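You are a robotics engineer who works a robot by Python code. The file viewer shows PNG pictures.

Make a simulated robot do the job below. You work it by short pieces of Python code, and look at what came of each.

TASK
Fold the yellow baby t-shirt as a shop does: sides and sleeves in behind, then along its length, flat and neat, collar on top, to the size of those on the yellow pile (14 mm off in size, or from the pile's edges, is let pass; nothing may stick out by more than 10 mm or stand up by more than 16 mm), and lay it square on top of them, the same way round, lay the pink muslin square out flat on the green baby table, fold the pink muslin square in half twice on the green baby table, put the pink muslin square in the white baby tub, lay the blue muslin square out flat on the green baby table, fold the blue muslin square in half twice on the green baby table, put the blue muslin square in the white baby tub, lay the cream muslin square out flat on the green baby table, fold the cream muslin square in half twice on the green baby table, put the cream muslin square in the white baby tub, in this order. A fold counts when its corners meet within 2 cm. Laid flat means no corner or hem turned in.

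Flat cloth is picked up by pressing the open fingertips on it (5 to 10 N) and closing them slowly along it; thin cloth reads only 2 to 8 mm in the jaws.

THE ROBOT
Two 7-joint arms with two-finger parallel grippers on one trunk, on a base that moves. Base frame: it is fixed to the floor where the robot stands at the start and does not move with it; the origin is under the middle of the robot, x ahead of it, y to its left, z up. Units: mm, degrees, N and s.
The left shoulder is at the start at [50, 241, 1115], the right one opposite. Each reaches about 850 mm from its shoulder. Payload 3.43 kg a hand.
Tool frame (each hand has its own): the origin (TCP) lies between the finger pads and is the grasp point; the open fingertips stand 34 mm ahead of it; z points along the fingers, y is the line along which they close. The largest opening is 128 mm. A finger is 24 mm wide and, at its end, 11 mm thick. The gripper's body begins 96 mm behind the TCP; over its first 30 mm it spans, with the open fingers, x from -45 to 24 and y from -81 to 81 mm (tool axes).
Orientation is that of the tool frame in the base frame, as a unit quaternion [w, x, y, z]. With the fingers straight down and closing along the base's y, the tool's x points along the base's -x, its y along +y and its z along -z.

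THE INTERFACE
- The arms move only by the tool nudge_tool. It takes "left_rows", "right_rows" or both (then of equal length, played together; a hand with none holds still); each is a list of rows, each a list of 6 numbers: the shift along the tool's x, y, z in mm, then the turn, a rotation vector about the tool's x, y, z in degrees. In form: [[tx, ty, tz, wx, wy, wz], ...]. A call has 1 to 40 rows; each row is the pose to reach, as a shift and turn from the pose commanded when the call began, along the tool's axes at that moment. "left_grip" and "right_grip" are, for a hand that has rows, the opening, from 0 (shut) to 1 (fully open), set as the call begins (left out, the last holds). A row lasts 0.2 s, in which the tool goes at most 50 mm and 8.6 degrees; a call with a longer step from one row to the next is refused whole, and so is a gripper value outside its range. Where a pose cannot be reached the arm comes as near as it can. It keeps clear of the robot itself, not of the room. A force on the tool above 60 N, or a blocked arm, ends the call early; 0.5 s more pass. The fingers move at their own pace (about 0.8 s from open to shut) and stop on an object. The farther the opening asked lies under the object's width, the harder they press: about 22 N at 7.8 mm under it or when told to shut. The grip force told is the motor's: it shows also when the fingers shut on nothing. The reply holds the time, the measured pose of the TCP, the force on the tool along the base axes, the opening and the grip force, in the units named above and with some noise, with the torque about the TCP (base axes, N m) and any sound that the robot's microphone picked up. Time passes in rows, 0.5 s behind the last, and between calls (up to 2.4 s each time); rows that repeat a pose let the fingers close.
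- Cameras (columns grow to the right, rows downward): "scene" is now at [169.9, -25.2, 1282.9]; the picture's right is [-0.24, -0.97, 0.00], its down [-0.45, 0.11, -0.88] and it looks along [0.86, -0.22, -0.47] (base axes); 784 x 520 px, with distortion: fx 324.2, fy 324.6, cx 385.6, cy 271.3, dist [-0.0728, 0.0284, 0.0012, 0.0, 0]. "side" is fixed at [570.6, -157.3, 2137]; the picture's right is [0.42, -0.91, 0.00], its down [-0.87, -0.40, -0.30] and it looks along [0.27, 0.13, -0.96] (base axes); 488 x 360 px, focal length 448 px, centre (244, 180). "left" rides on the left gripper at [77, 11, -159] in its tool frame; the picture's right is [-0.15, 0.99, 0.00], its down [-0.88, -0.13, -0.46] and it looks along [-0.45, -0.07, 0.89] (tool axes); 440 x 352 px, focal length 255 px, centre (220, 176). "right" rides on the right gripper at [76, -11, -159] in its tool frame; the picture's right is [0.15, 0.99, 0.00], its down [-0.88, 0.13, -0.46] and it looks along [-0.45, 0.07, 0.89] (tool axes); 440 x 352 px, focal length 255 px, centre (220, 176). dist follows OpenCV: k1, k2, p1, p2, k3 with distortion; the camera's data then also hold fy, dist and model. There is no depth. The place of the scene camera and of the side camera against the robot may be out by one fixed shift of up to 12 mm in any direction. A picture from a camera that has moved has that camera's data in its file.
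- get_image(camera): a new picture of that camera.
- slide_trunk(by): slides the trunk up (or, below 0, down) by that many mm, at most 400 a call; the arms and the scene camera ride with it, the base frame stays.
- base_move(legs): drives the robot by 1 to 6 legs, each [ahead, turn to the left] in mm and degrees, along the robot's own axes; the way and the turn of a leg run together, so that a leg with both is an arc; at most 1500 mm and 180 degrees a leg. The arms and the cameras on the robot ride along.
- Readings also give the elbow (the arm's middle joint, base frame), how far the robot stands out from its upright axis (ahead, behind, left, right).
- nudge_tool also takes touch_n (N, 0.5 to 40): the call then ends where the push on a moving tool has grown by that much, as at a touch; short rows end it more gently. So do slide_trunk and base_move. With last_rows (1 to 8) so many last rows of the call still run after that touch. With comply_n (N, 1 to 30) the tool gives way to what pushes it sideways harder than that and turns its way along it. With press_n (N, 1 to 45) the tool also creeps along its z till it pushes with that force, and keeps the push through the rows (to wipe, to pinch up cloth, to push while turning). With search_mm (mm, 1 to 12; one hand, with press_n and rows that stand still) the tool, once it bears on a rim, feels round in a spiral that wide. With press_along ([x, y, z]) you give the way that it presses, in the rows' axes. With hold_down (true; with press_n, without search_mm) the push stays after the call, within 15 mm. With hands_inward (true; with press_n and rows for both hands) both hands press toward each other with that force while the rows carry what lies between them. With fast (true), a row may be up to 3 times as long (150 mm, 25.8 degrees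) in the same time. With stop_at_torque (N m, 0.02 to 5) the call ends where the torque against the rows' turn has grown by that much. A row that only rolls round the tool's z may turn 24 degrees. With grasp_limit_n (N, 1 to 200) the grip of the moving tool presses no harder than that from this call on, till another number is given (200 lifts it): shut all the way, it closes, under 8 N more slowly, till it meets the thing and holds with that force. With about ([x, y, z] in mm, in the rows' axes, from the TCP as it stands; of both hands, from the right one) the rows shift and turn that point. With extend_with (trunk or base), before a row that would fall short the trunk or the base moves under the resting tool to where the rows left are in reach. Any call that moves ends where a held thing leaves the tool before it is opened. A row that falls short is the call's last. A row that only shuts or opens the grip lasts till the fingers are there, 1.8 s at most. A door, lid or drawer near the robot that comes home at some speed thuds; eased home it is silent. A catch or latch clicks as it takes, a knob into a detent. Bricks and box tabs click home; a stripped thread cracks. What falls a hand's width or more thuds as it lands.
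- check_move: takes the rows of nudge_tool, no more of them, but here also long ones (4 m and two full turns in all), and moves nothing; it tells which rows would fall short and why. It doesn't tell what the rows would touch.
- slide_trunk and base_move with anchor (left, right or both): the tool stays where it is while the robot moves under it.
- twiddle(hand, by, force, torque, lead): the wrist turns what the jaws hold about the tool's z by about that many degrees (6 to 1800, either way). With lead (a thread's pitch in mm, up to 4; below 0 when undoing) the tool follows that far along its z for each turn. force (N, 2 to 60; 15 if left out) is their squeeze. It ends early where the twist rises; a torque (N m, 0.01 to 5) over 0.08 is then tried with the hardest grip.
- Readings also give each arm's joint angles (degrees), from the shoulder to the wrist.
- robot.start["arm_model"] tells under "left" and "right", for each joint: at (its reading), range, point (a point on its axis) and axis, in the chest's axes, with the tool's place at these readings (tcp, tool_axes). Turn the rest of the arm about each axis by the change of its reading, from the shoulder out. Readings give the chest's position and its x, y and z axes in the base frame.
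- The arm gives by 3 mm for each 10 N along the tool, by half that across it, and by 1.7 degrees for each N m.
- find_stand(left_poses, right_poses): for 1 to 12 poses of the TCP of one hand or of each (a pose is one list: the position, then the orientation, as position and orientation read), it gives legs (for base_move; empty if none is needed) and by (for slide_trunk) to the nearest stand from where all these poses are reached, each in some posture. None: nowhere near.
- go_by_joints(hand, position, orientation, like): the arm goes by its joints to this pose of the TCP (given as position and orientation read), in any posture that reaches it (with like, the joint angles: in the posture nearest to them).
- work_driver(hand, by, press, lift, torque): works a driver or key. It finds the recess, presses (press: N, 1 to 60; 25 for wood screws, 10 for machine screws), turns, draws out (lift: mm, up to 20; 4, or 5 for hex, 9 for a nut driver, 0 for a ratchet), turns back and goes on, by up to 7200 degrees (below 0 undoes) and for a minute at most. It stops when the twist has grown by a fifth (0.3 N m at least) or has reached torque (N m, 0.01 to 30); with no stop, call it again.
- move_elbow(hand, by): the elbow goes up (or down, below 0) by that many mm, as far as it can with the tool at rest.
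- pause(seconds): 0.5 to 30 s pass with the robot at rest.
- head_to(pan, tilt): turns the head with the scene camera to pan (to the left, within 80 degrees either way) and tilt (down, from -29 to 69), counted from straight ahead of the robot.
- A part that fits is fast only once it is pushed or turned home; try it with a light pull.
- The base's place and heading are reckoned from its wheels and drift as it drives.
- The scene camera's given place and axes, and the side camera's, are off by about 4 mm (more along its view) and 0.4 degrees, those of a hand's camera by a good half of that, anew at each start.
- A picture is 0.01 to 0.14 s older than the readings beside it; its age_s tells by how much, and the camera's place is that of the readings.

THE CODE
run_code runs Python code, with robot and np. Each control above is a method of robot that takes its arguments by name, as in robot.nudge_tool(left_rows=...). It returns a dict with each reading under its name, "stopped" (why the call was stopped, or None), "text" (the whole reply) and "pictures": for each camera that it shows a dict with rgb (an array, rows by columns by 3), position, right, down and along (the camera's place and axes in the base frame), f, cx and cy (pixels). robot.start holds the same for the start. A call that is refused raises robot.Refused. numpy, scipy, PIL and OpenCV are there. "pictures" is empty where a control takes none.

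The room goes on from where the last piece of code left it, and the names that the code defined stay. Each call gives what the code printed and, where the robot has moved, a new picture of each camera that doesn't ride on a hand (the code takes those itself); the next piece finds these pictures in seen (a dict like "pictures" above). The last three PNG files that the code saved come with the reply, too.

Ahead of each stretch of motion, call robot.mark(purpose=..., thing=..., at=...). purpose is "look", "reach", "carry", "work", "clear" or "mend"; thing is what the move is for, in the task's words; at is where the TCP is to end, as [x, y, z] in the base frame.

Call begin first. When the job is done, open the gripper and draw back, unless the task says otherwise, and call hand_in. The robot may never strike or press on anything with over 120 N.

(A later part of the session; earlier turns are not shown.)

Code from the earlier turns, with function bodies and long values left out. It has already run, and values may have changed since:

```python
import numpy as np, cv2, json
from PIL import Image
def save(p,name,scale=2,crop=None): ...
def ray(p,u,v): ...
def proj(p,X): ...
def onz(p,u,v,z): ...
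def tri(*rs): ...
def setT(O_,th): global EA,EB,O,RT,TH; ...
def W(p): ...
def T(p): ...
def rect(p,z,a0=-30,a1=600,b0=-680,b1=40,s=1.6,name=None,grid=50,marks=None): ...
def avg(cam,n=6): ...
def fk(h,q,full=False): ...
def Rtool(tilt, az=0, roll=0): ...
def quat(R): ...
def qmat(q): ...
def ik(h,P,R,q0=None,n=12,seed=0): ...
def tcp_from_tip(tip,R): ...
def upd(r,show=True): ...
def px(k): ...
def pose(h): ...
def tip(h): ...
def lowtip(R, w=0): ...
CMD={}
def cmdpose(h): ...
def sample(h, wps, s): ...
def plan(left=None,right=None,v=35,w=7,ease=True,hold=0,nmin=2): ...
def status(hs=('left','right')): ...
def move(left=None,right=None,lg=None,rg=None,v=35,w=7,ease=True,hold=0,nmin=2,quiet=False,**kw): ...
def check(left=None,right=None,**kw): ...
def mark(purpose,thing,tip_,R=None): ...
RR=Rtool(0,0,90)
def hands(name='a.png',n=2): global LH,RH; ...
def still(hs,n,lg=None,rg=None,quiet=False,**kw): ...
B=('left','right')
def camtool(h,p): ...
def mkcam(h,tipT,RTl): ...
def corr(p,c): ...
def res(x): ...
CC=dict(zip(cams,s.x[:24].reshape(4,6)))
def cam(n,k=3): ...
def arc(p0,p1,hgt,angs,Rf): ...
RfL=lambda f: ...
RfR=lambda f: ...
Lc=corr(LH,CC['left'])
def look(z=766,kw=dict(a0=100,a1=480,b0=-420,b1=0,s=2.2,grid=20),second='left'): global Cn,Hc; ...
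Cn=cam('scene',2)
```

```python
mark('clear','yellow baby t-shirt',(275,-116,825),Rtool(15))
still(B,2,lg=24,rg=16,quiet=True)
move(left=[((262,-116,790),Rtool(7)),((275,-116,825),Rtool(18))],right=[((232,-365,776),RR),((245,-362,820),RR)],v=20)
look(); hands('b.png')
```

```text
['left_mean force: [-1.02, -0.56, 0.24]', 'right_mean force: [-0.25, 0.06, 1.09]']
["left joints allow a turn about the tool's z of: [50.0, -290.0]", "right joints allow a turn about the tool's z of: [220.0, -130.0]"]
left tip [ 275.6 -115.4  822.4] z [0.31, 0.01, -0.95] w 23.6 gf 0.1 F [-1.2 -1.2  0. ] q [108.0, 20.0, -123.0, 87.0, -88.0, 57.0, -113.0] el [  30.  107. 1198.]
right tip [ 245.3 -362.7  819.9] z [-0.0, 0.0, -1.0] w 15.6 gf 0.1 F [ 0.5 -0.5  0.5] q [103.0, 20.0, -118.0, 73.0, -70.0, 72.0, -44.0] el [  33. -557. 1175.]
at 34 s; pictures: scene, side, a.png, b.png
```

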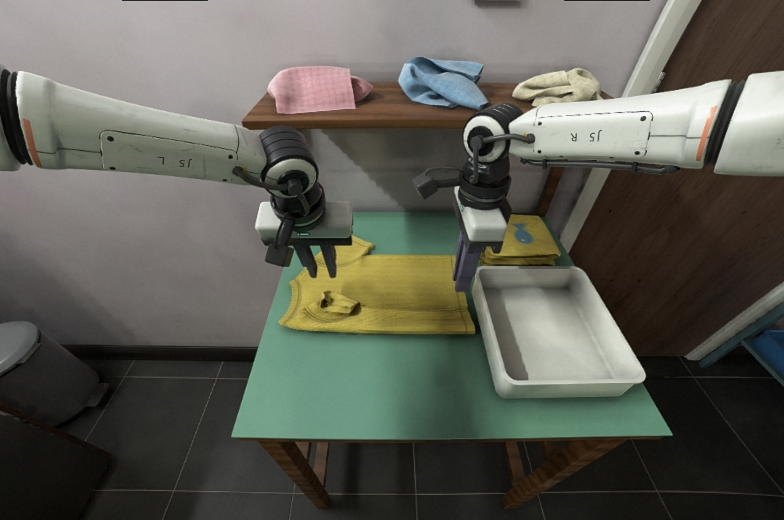

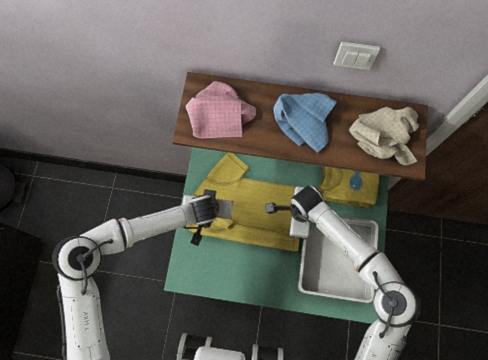

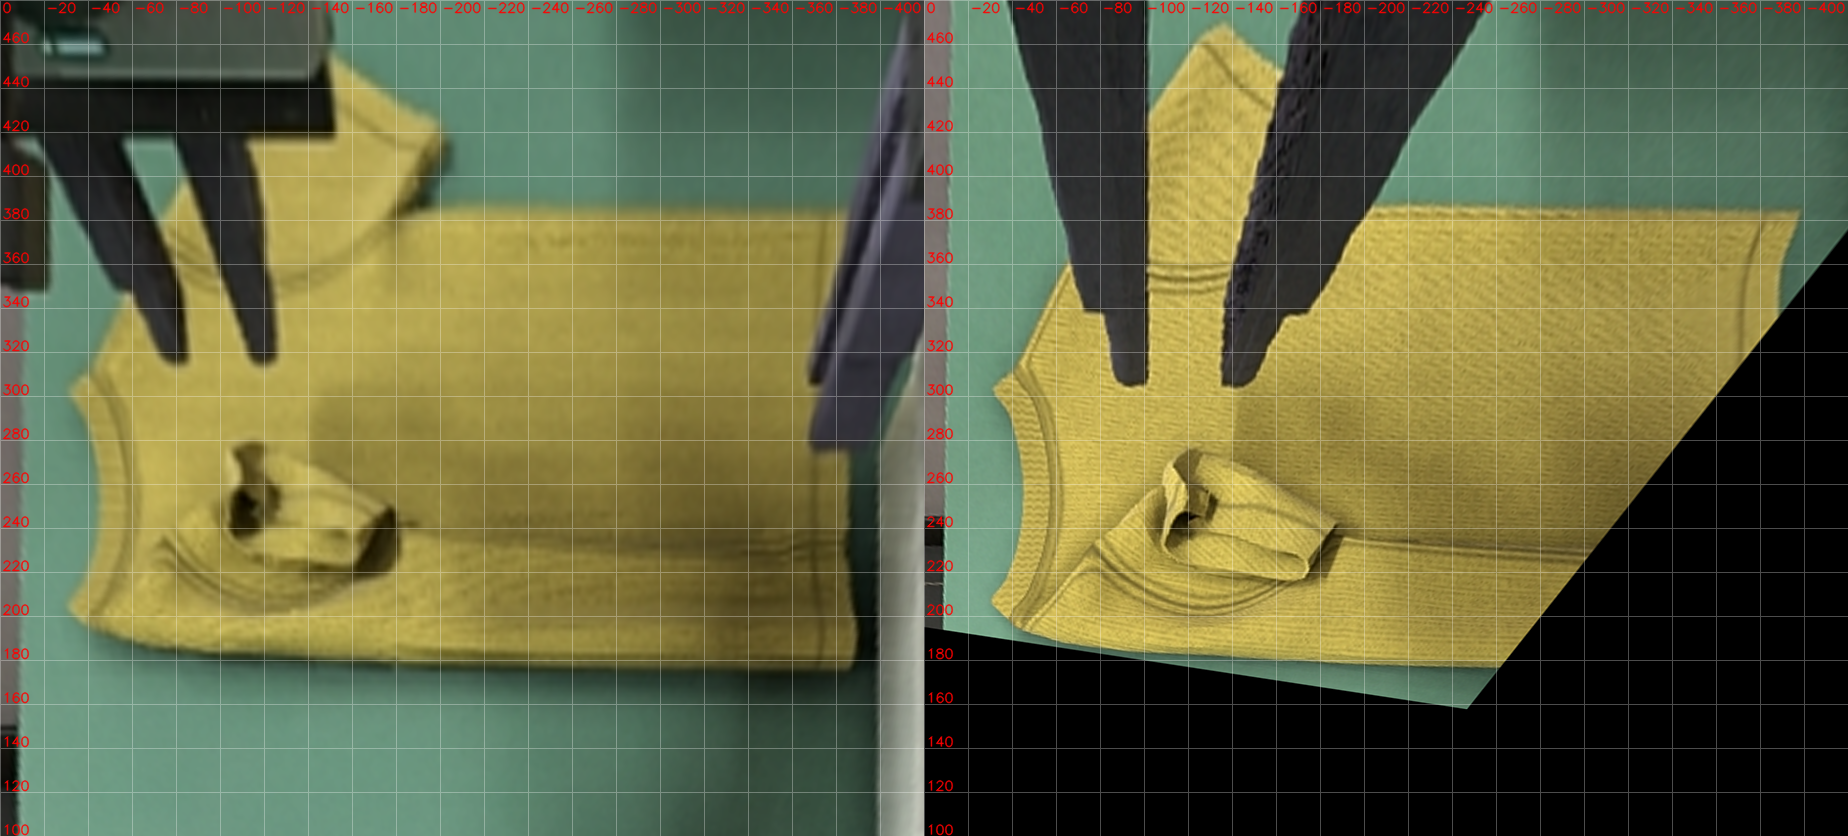

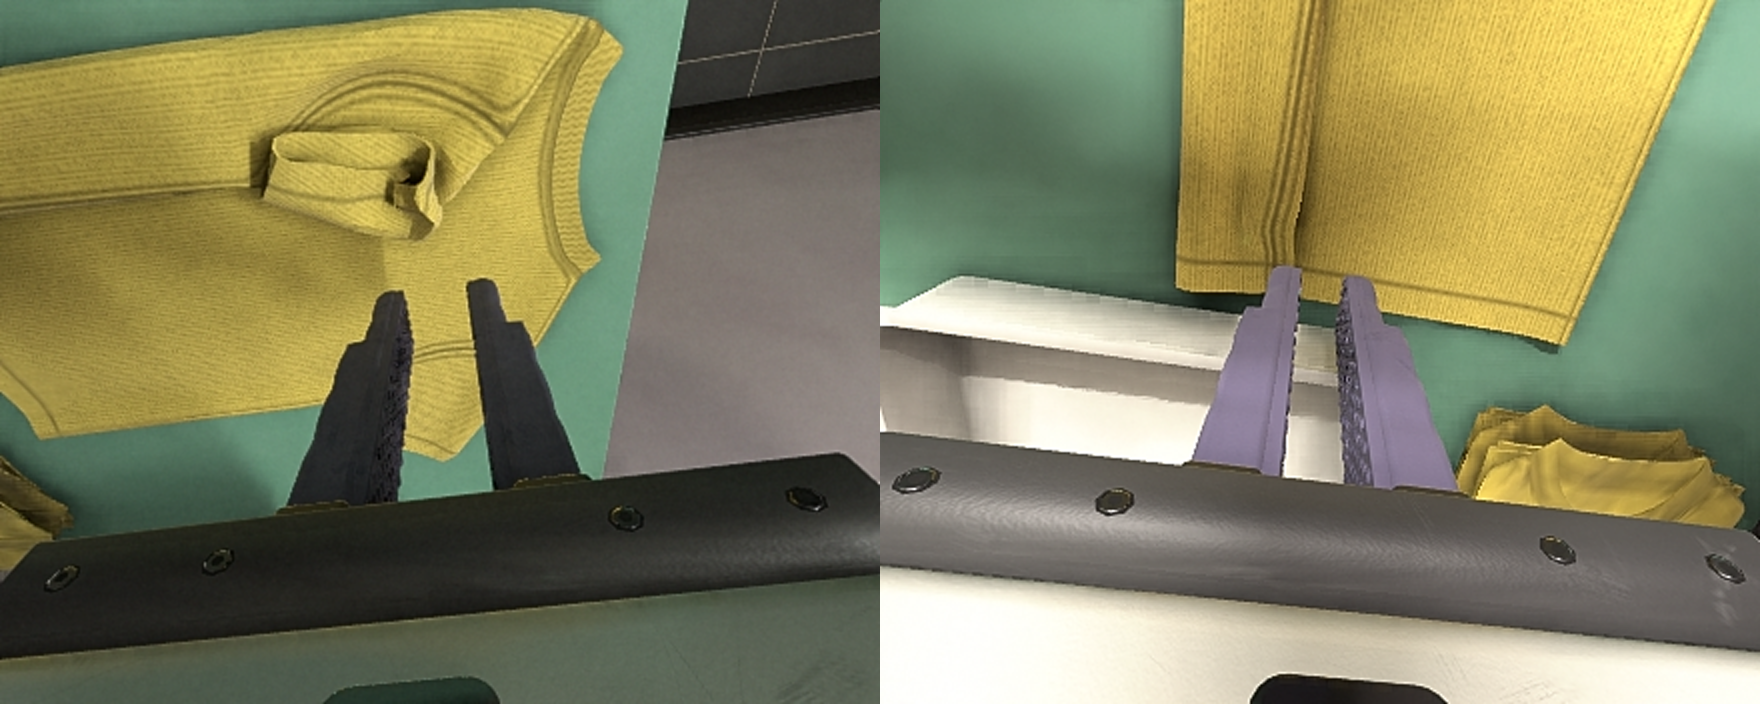

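```python
save(Cn,'a.png',12,(295,270,385,340)); save(Hc,'b.png',8,(110,30,250,140))
Sn=cam('side',3)
print(T(Hc['position']),T(Cn['position']))
```

```text
[ 141.  -103.8  982.4] [-148.6 -224.  1248.5]
at 34 s; pictures: a.png, b.png
```

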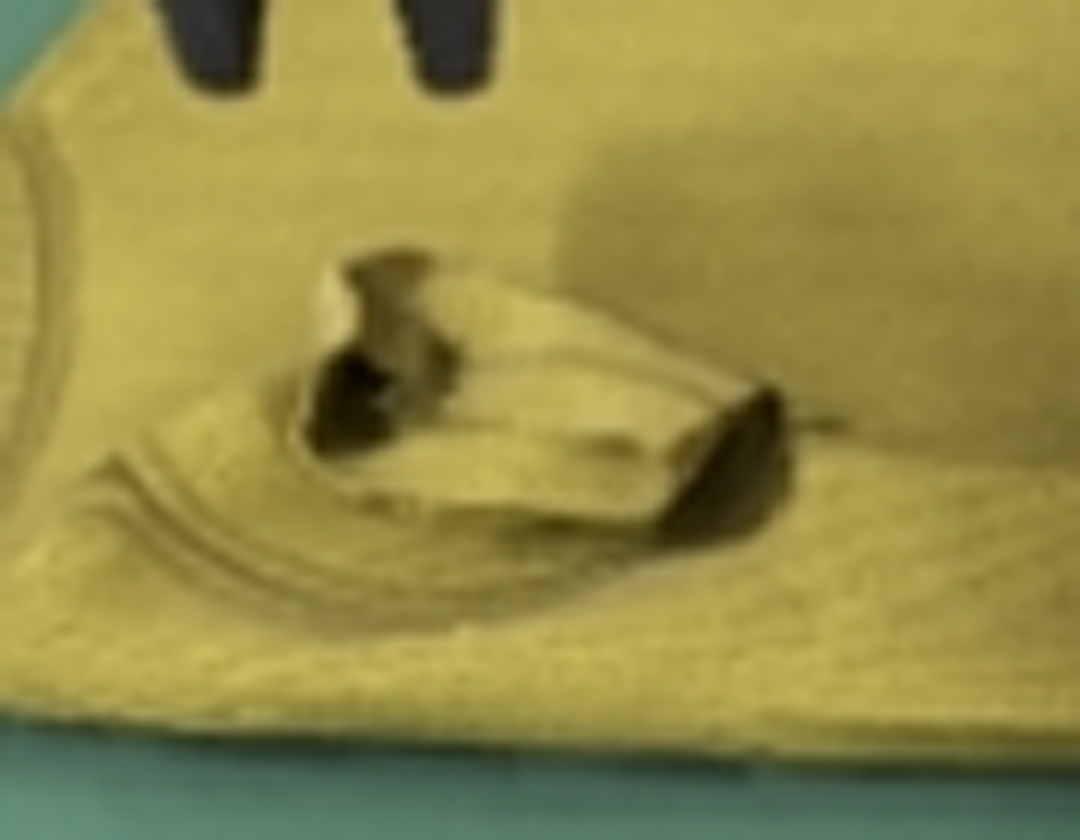

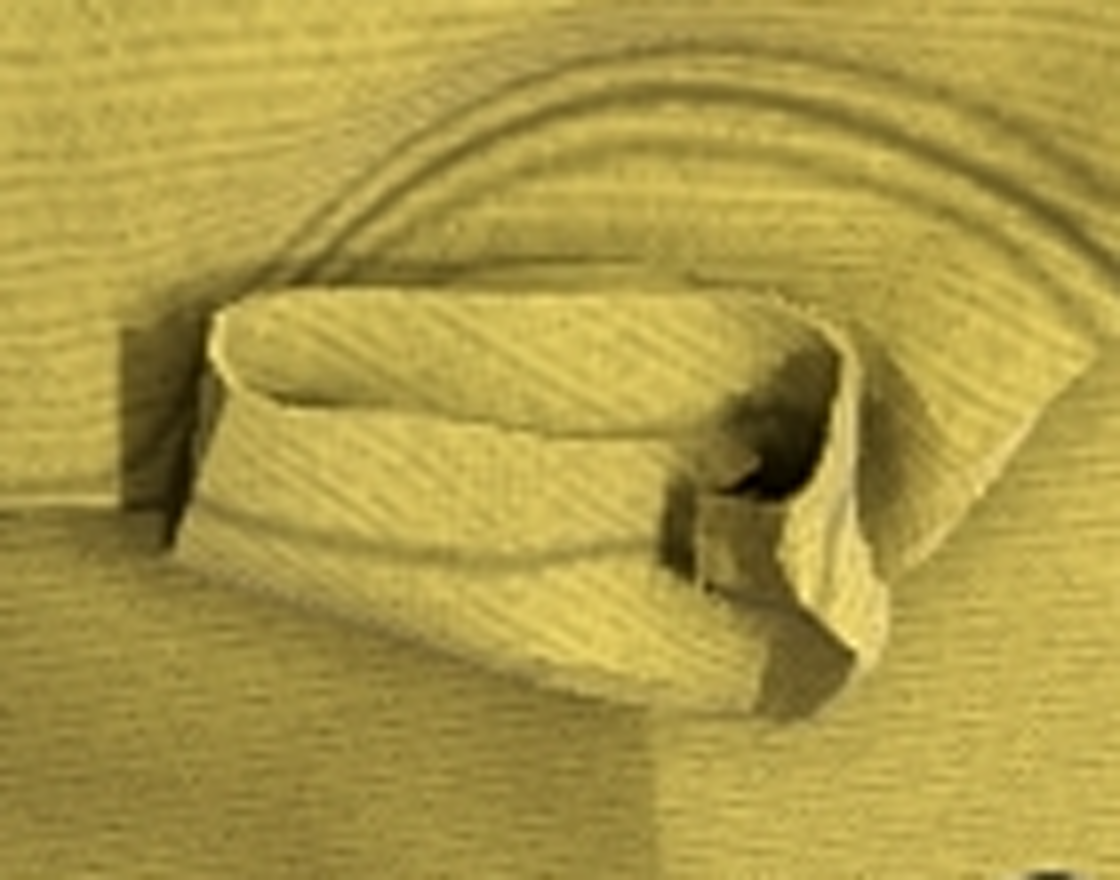

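```python
for nm,uc,ul in (('fold corner',(770,385),(172,555)),('cuff in',(660,505),(215,335)),('pleat top',(352,340),(782,555)),('outer',(298,420),(852,375)),('far',(335,265),(865,665)),('seam',(112,460),(1120,290))):
    X,e=tri(ray(Cn,295+uc[0]/12,270+uc[1]/12),ray(Hc,110+ul[0]/8,30+ul[1]/8)); print(nm,T(X),e)
```

```text
fold corner [ 232.8 -179.5  786.6] [0.1 0.1]
cuff in [ 210.1 -165.4  788.3] [1.5 1.5]
pleat top [ 238.6 -116.6  792.7] [1.6 1.6]
outer [ 225.1 -108.2  788. ] [0.1 0.1]
far [ 254.1 -111.   791.2] [0.6 0.6]
seam [223.1 -80.1 781.6] [1.1 1.1]
at 34 s; pictures: none, as the robot has not moved
```

```python
mark('mend','yellow baby t-shirt',(285,-140,771),Rtool(8))
move(left=[((215,-136,812),Rtool(5)),((192,-139,795),Rtool(0)),((192,-139,780),Rtool(0))],lg=26,v=25)
move(left=[((230,-139,776),Rtool(0)),((262,-140,772),Rtool(3))],v=12)
look(); hands('b.png')
```

```text
["left joints allow a turn about the tool's z of: [50.0, -300.0]"]
left tip [ 192.6 -138.4  777.2] z [0.0, 0.01, -1.0] w 23.6 gf 0.1 F [-0.3 -1.9  0. ] q [102.0, 17.0, -121.0, 84.0, -75.0, 65.0, -119.0] el [  42.   90. 1169.]
["left joints allow a turn about the tool's z of: [40.0, -310.0]"]
left tip [ 262.5 -138.9  769.4] z [0.05, 0.01, -1.0] w 25.6 gf 0.0 F [-1.3  0.6  0.2] q [97.0, 11.0, -118.0, 65.0, -74.0, 67.0, -130.0] el [  52.   60. 1143.]
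at 38 s; pictures: scene, side, a.png, b.png
```

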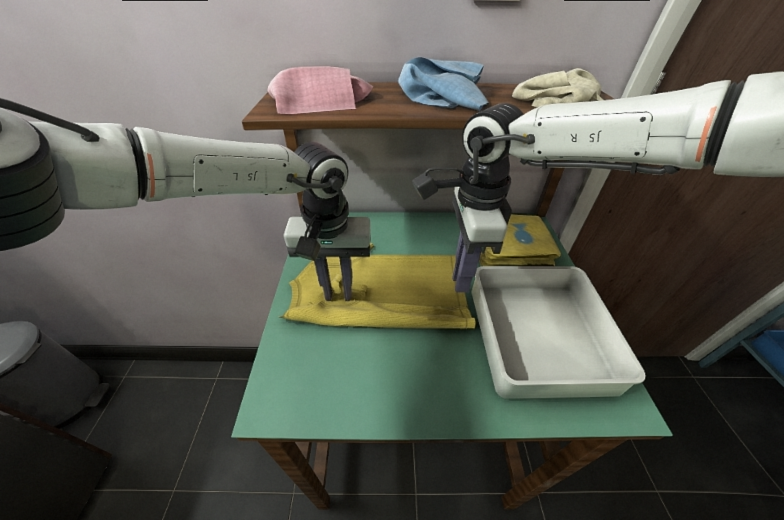

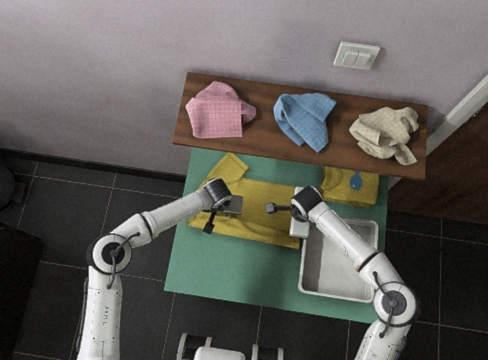

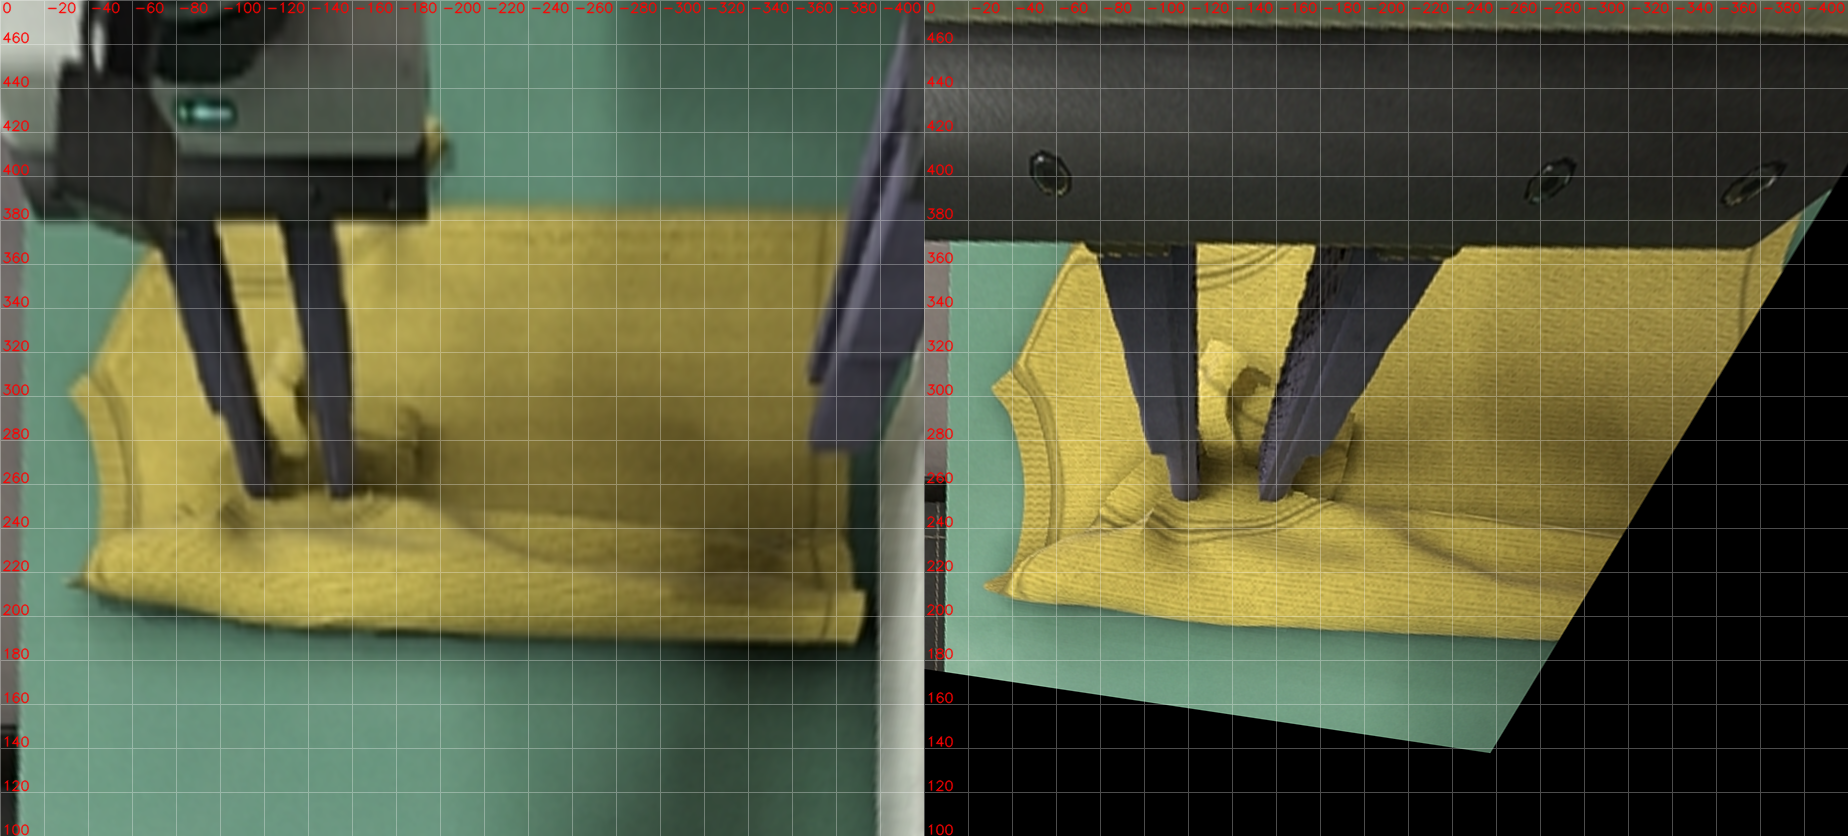

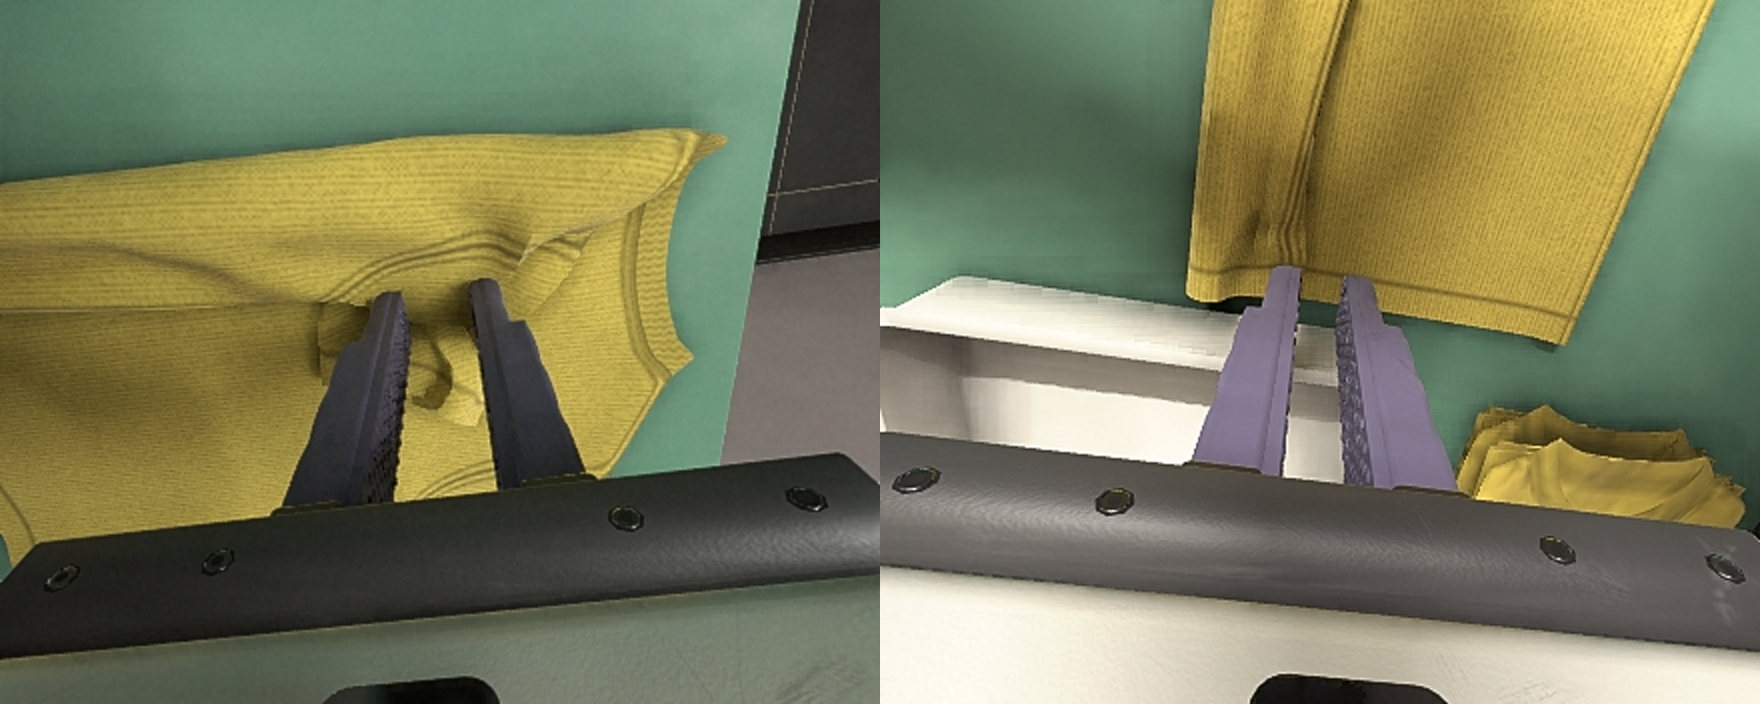

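```python
save(Cn,'a.png',10,(275,255,395,340)); save(Hc,'b.png',6,(130,100,330,240))
```

```text
at 38 s; pictures: a.png, b.png
```

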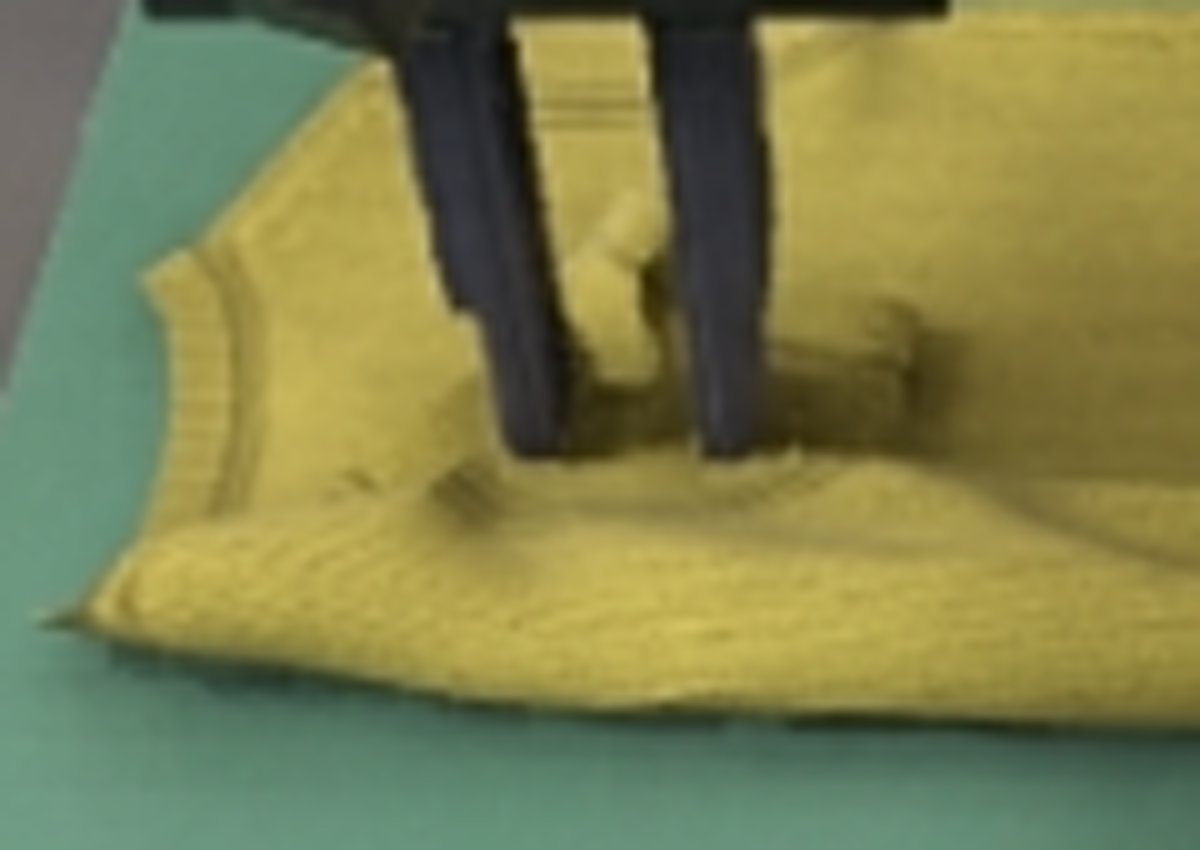

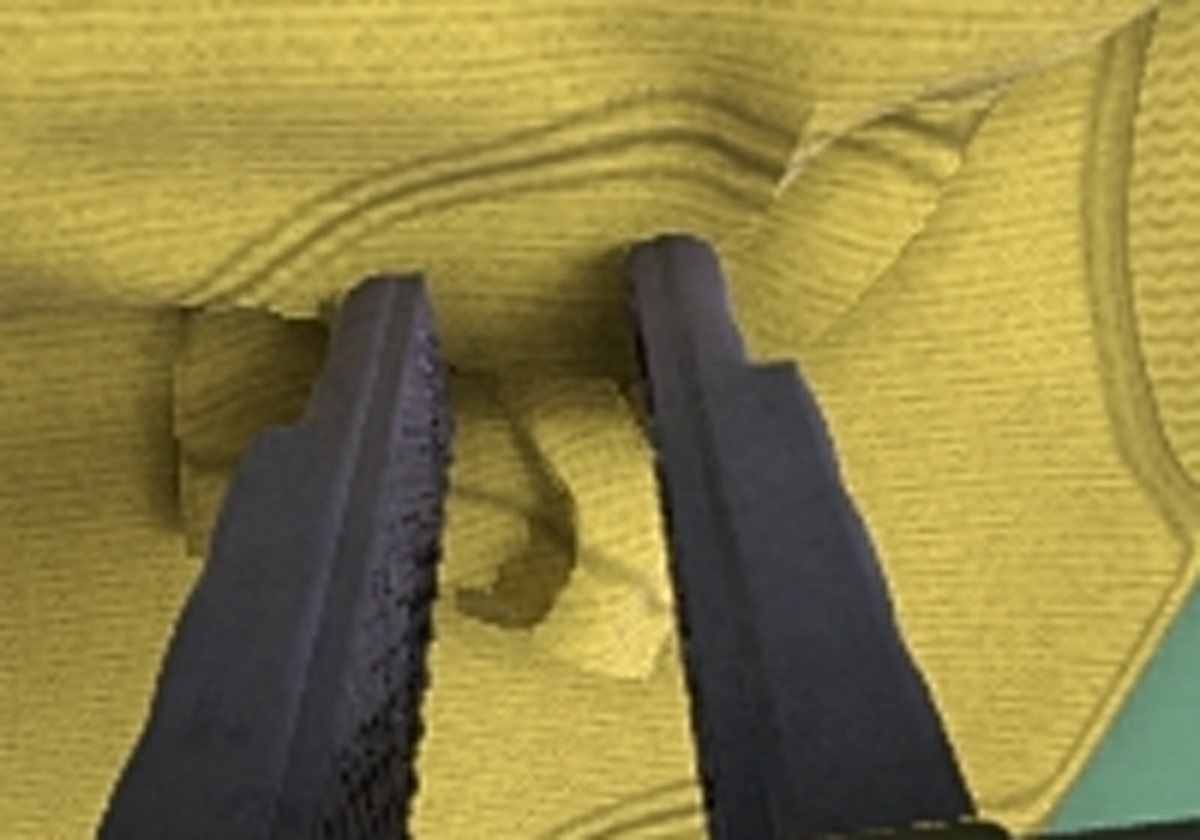

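```python
CMD['left']=None
mark('mend','yellow baby t-shirt',(228,-138,768),Rtool(3))
move(left=[((255,-139,768),Rtool(3)),((228,-138,768),Rtool(3))],v=10)
look(); save(Hc,'b.png',3)
```

```text
["left joints allow a turn about the tool's z of: [50.0, -300.0]"]
left tip [ 228.  -138.2  768.1] z [0.06, -0.0, -1.0] w 25.6 gf 0.1 F [ 0.2 -2.   0.7] q [100.0, 15.0, -122.0, 78.0, -76.0, 63.0, -122.0] el [  45.   80. 1160.]
at 40 s; pictures: scene, side, a.png, b.png
```

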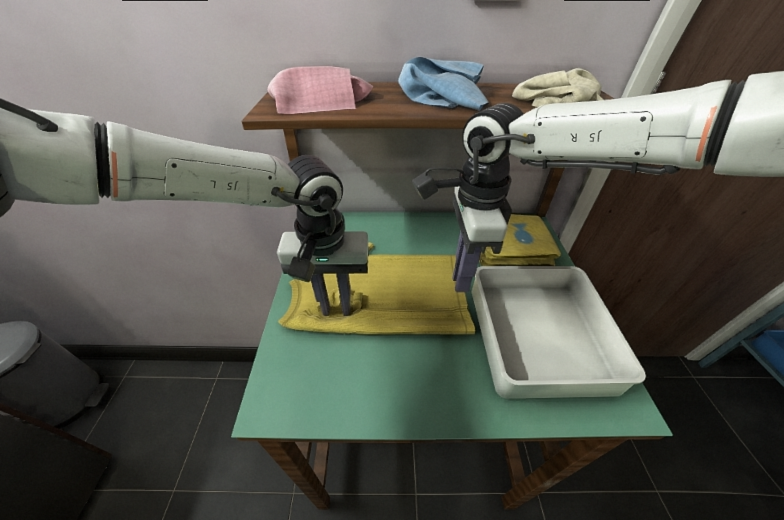

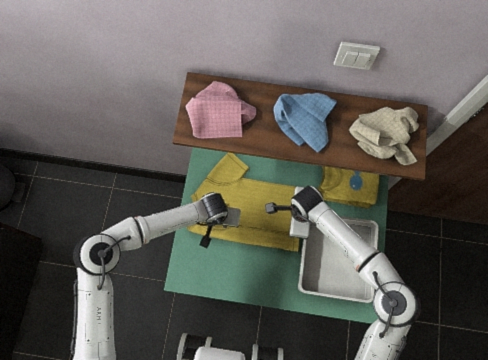

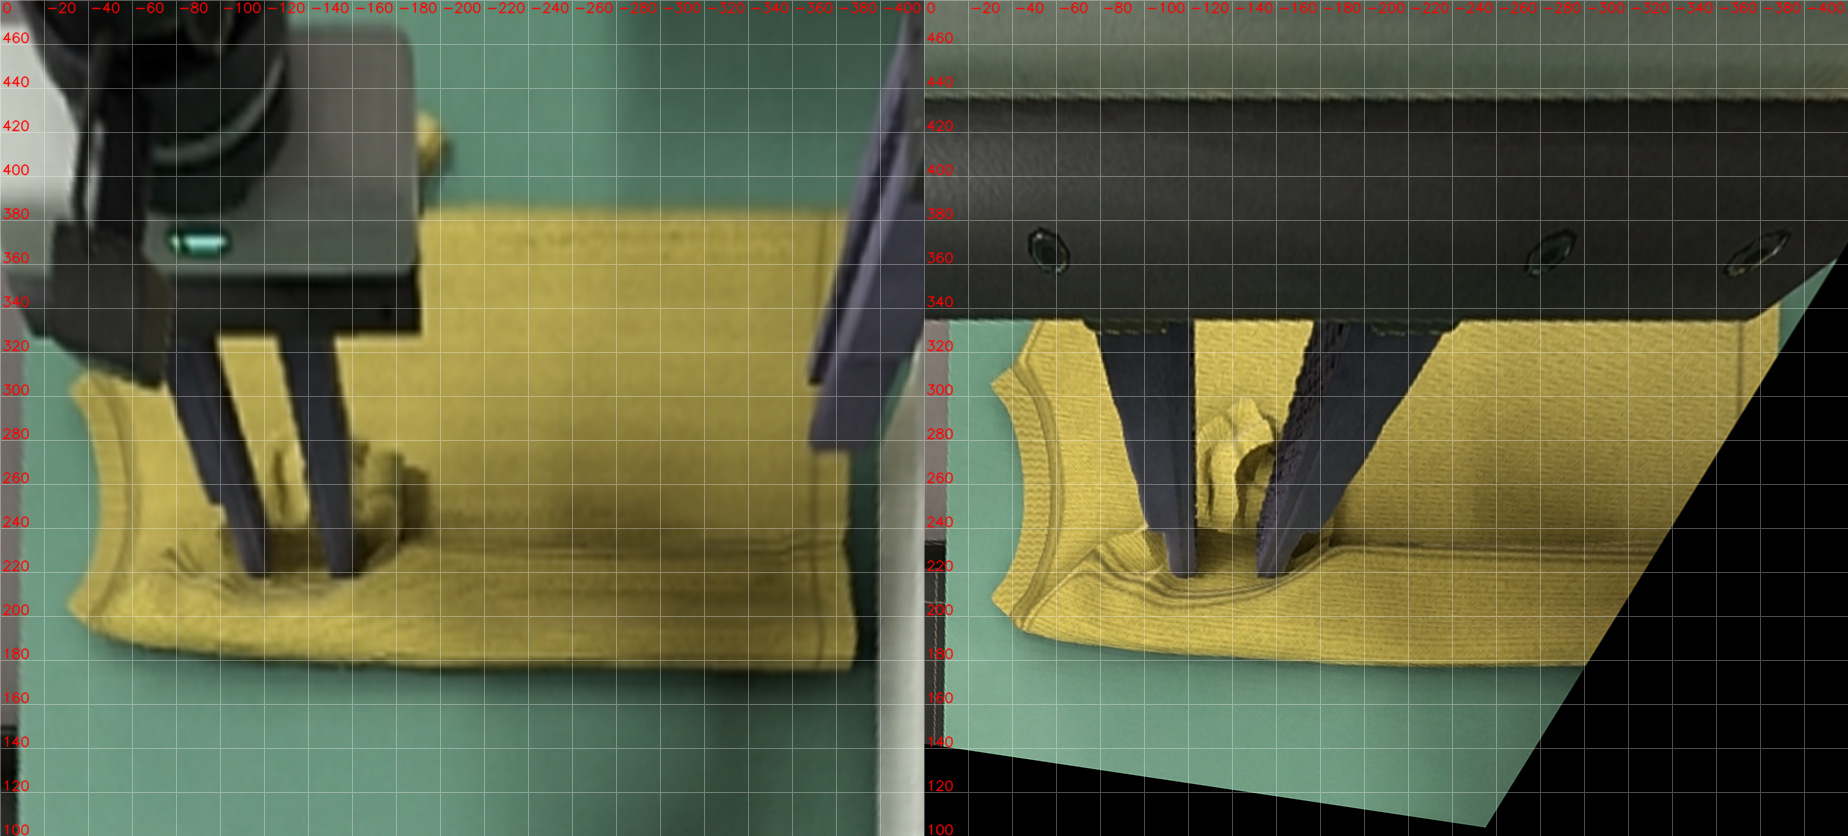

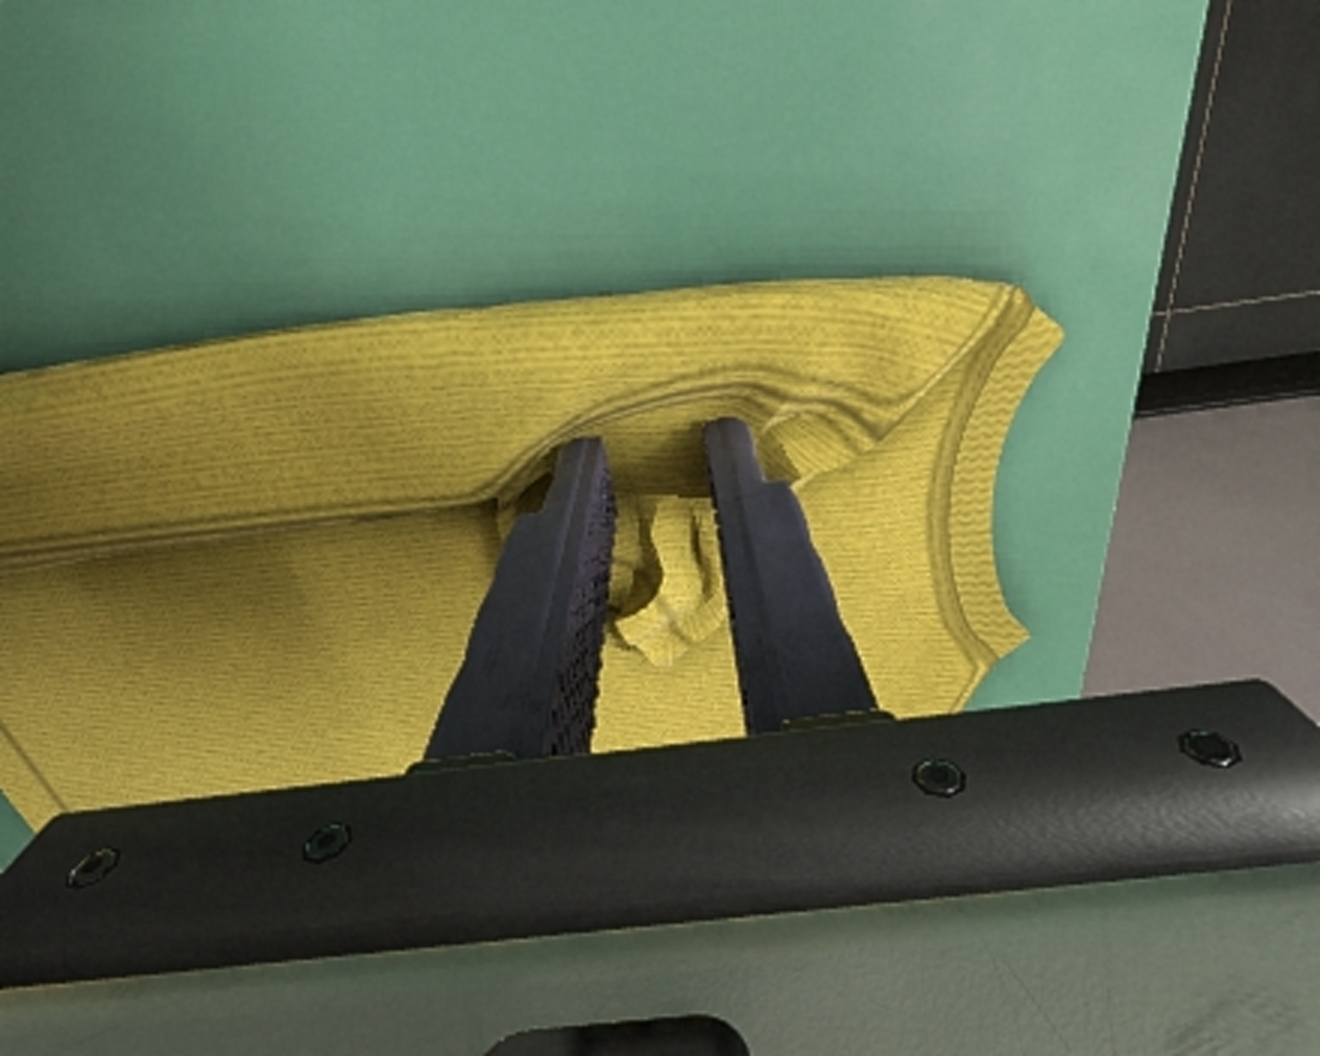

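```python
CMD['left']=None
mark('clear','yellow baby t-shirt',(290,-135,825),Rtool(22))
move(left=[((224,-137,769),Rtool(3)),((226,-137,795),Rtool(5)),((290,-135,825),Rtool(22))],v=20)
look(); save(Hc,'b.png',5,(90,20,330,190)); save(Cn,'c.png',10,(275,255,395,340))
```

```text
["left joints allow a turn about the tool's z of: [60.0, -280.0]"]
left tip [ 289.9 -135.2  824.6] z [0.37, 0.0, -0.93] w 25.6 gf 0.1 F [-1.2  0.1 -0.4] q [108.0, 17.0, -124.0, 86.0, -92.0, 55.0, -108.0] el [  35.   89. 1200.]
at 41 s; pictures: scene, side, a.png, b.png, c.png
```

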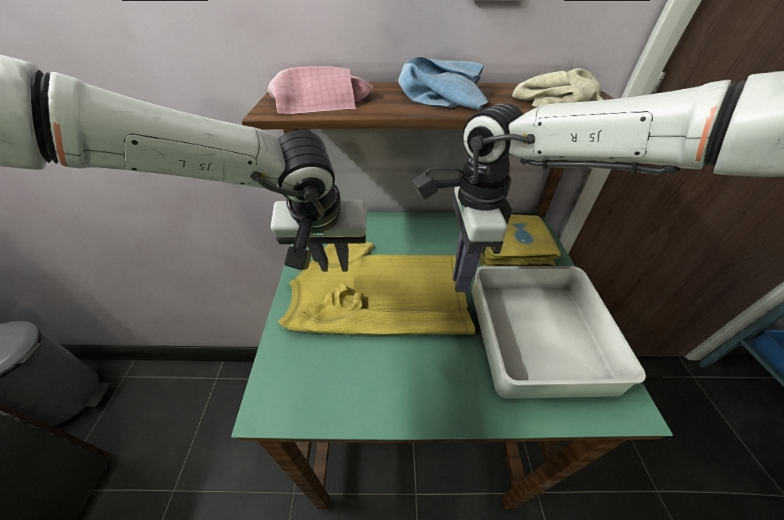

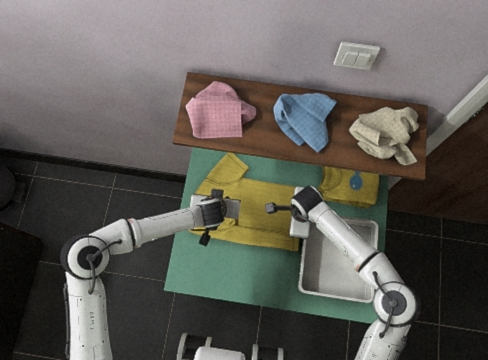

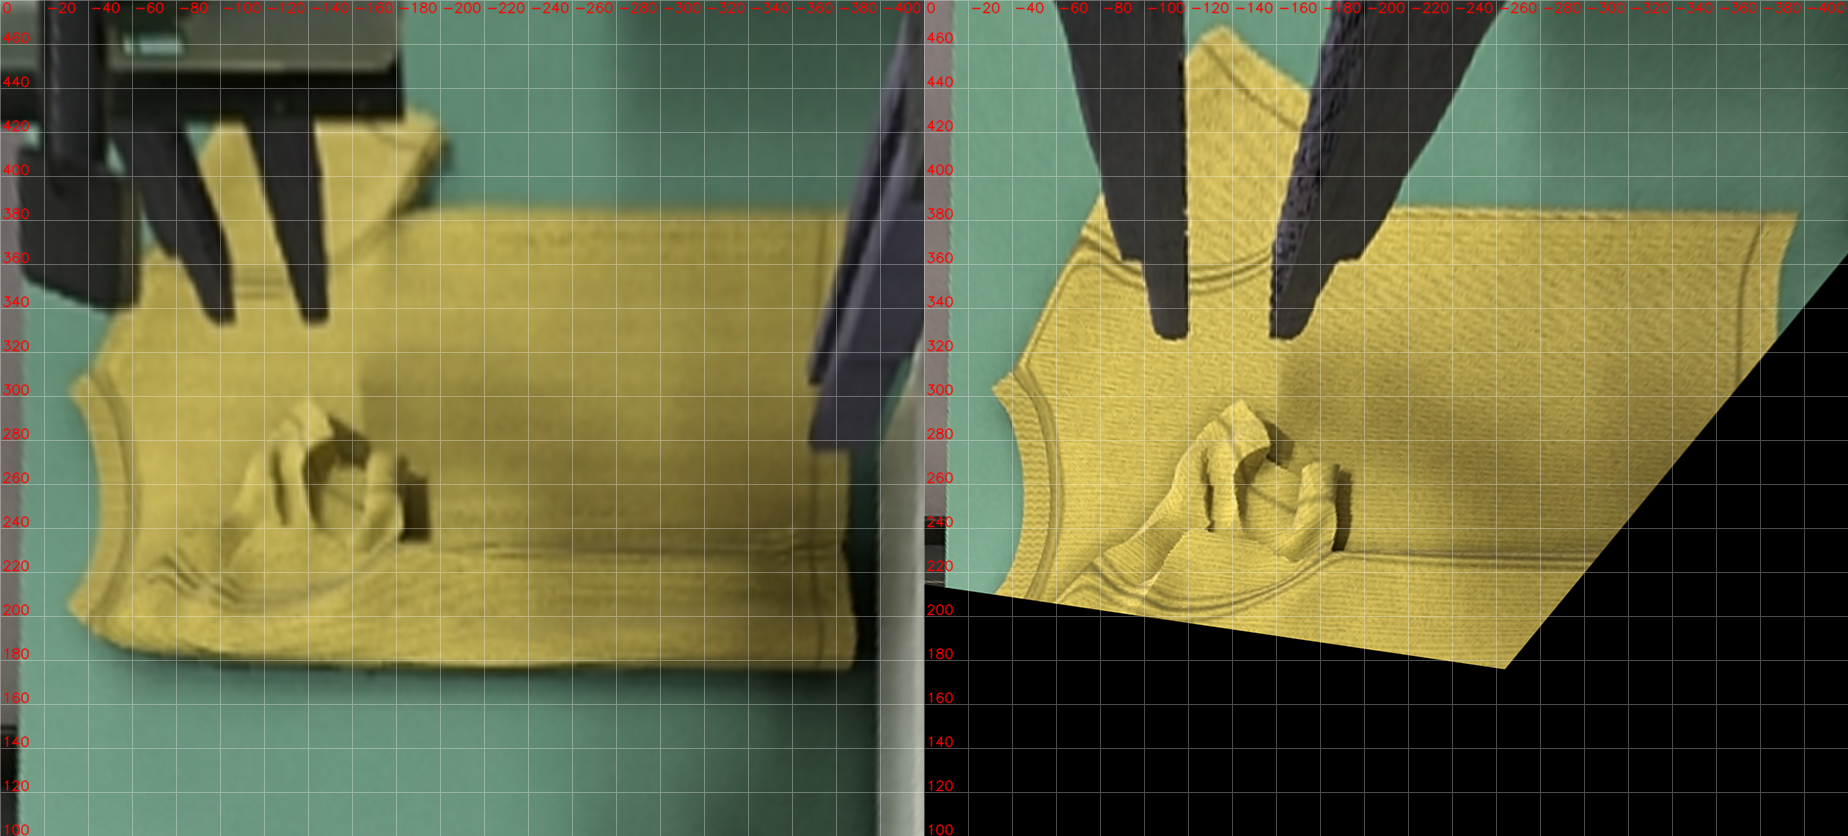

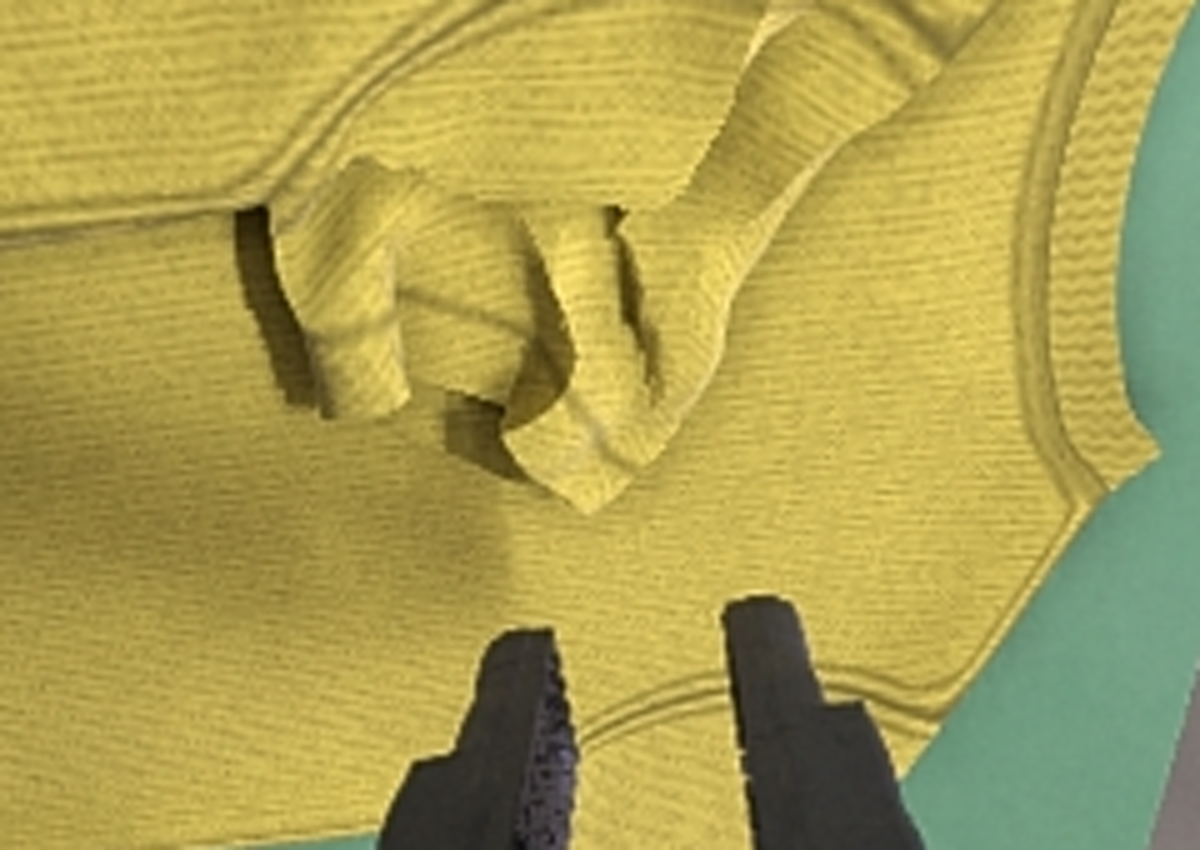

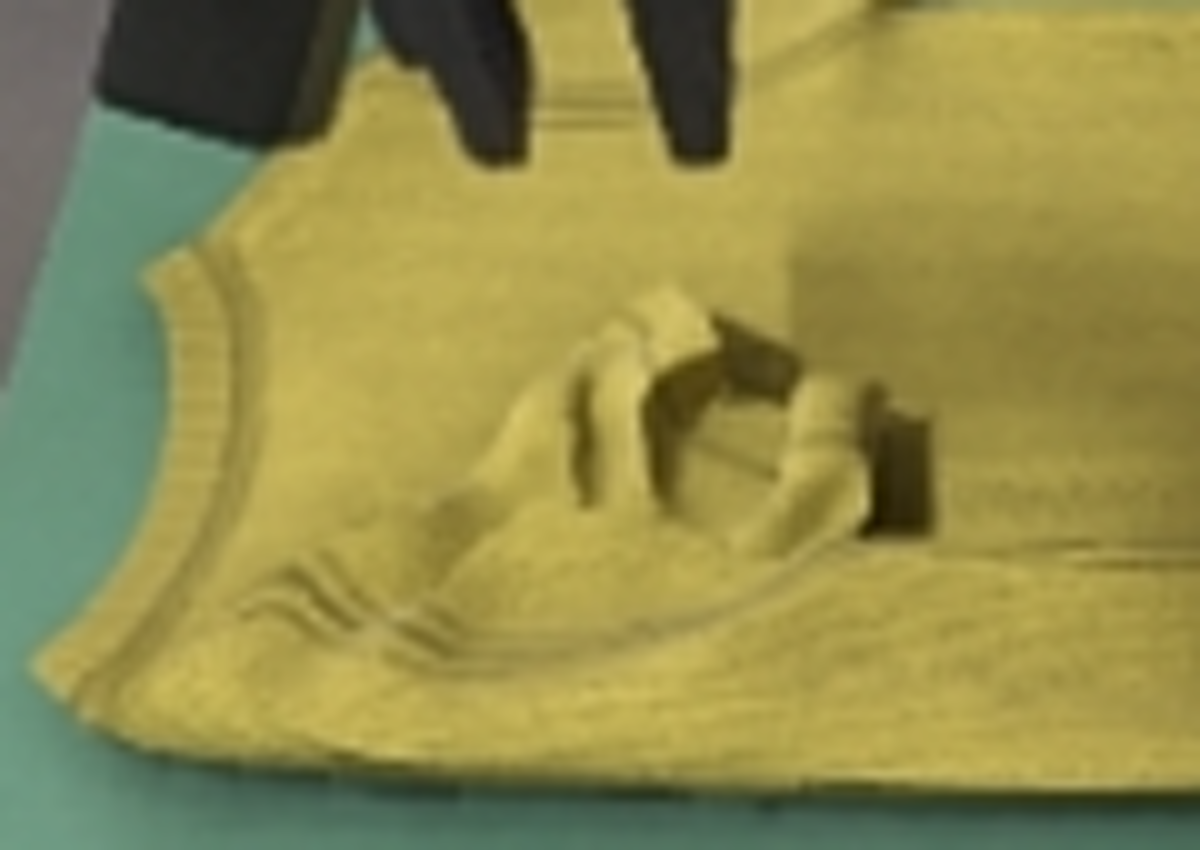

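```python
CMD['left']=None
Rr=Rtool(8)
mark('mend','yellow baby t-shirt',(302,-119,768),Rr)
move(left=[((280,-141,795),Rr),((280,-141,768.5),Rr)],lg=4,v=20)
move(left=[((301,-119,768.5),Rr)],v=8)
look(); save(Hc,'b.png',5,(90,20,330,190)); save(Cn,'c.png',10,(275,255,395,340))
```

```text
["left joints allow a turn about the tool's z of: [40.0, -310.0]"]
left tip [ 279.7 -140.8  768.6] z [0.14, -0.0, -0.99] w 3.4 gf 0.4 F [ 0.3 -0.5  1.2] q [98.0, 12.0, -120.0, 68.0, -78.0, 62.0, -127.0] el [  51.   63. 1146.]
["left joints allow a turn about the tool's z of: [40.0, -310.0]"]
left tip [ 301.  -119.   768.9] z [0.14, -0.0, -0.99] w 3.2 gf 0.1 F [ 0.8 -0.5 -0.9] q [96.0, 13.0, -119.0, 62.0, -77.0, 63.0, -133.0] el [  51.   67. 1138.]
at 45 s; pictures: scene, side, a.png, b.png, c.png
```

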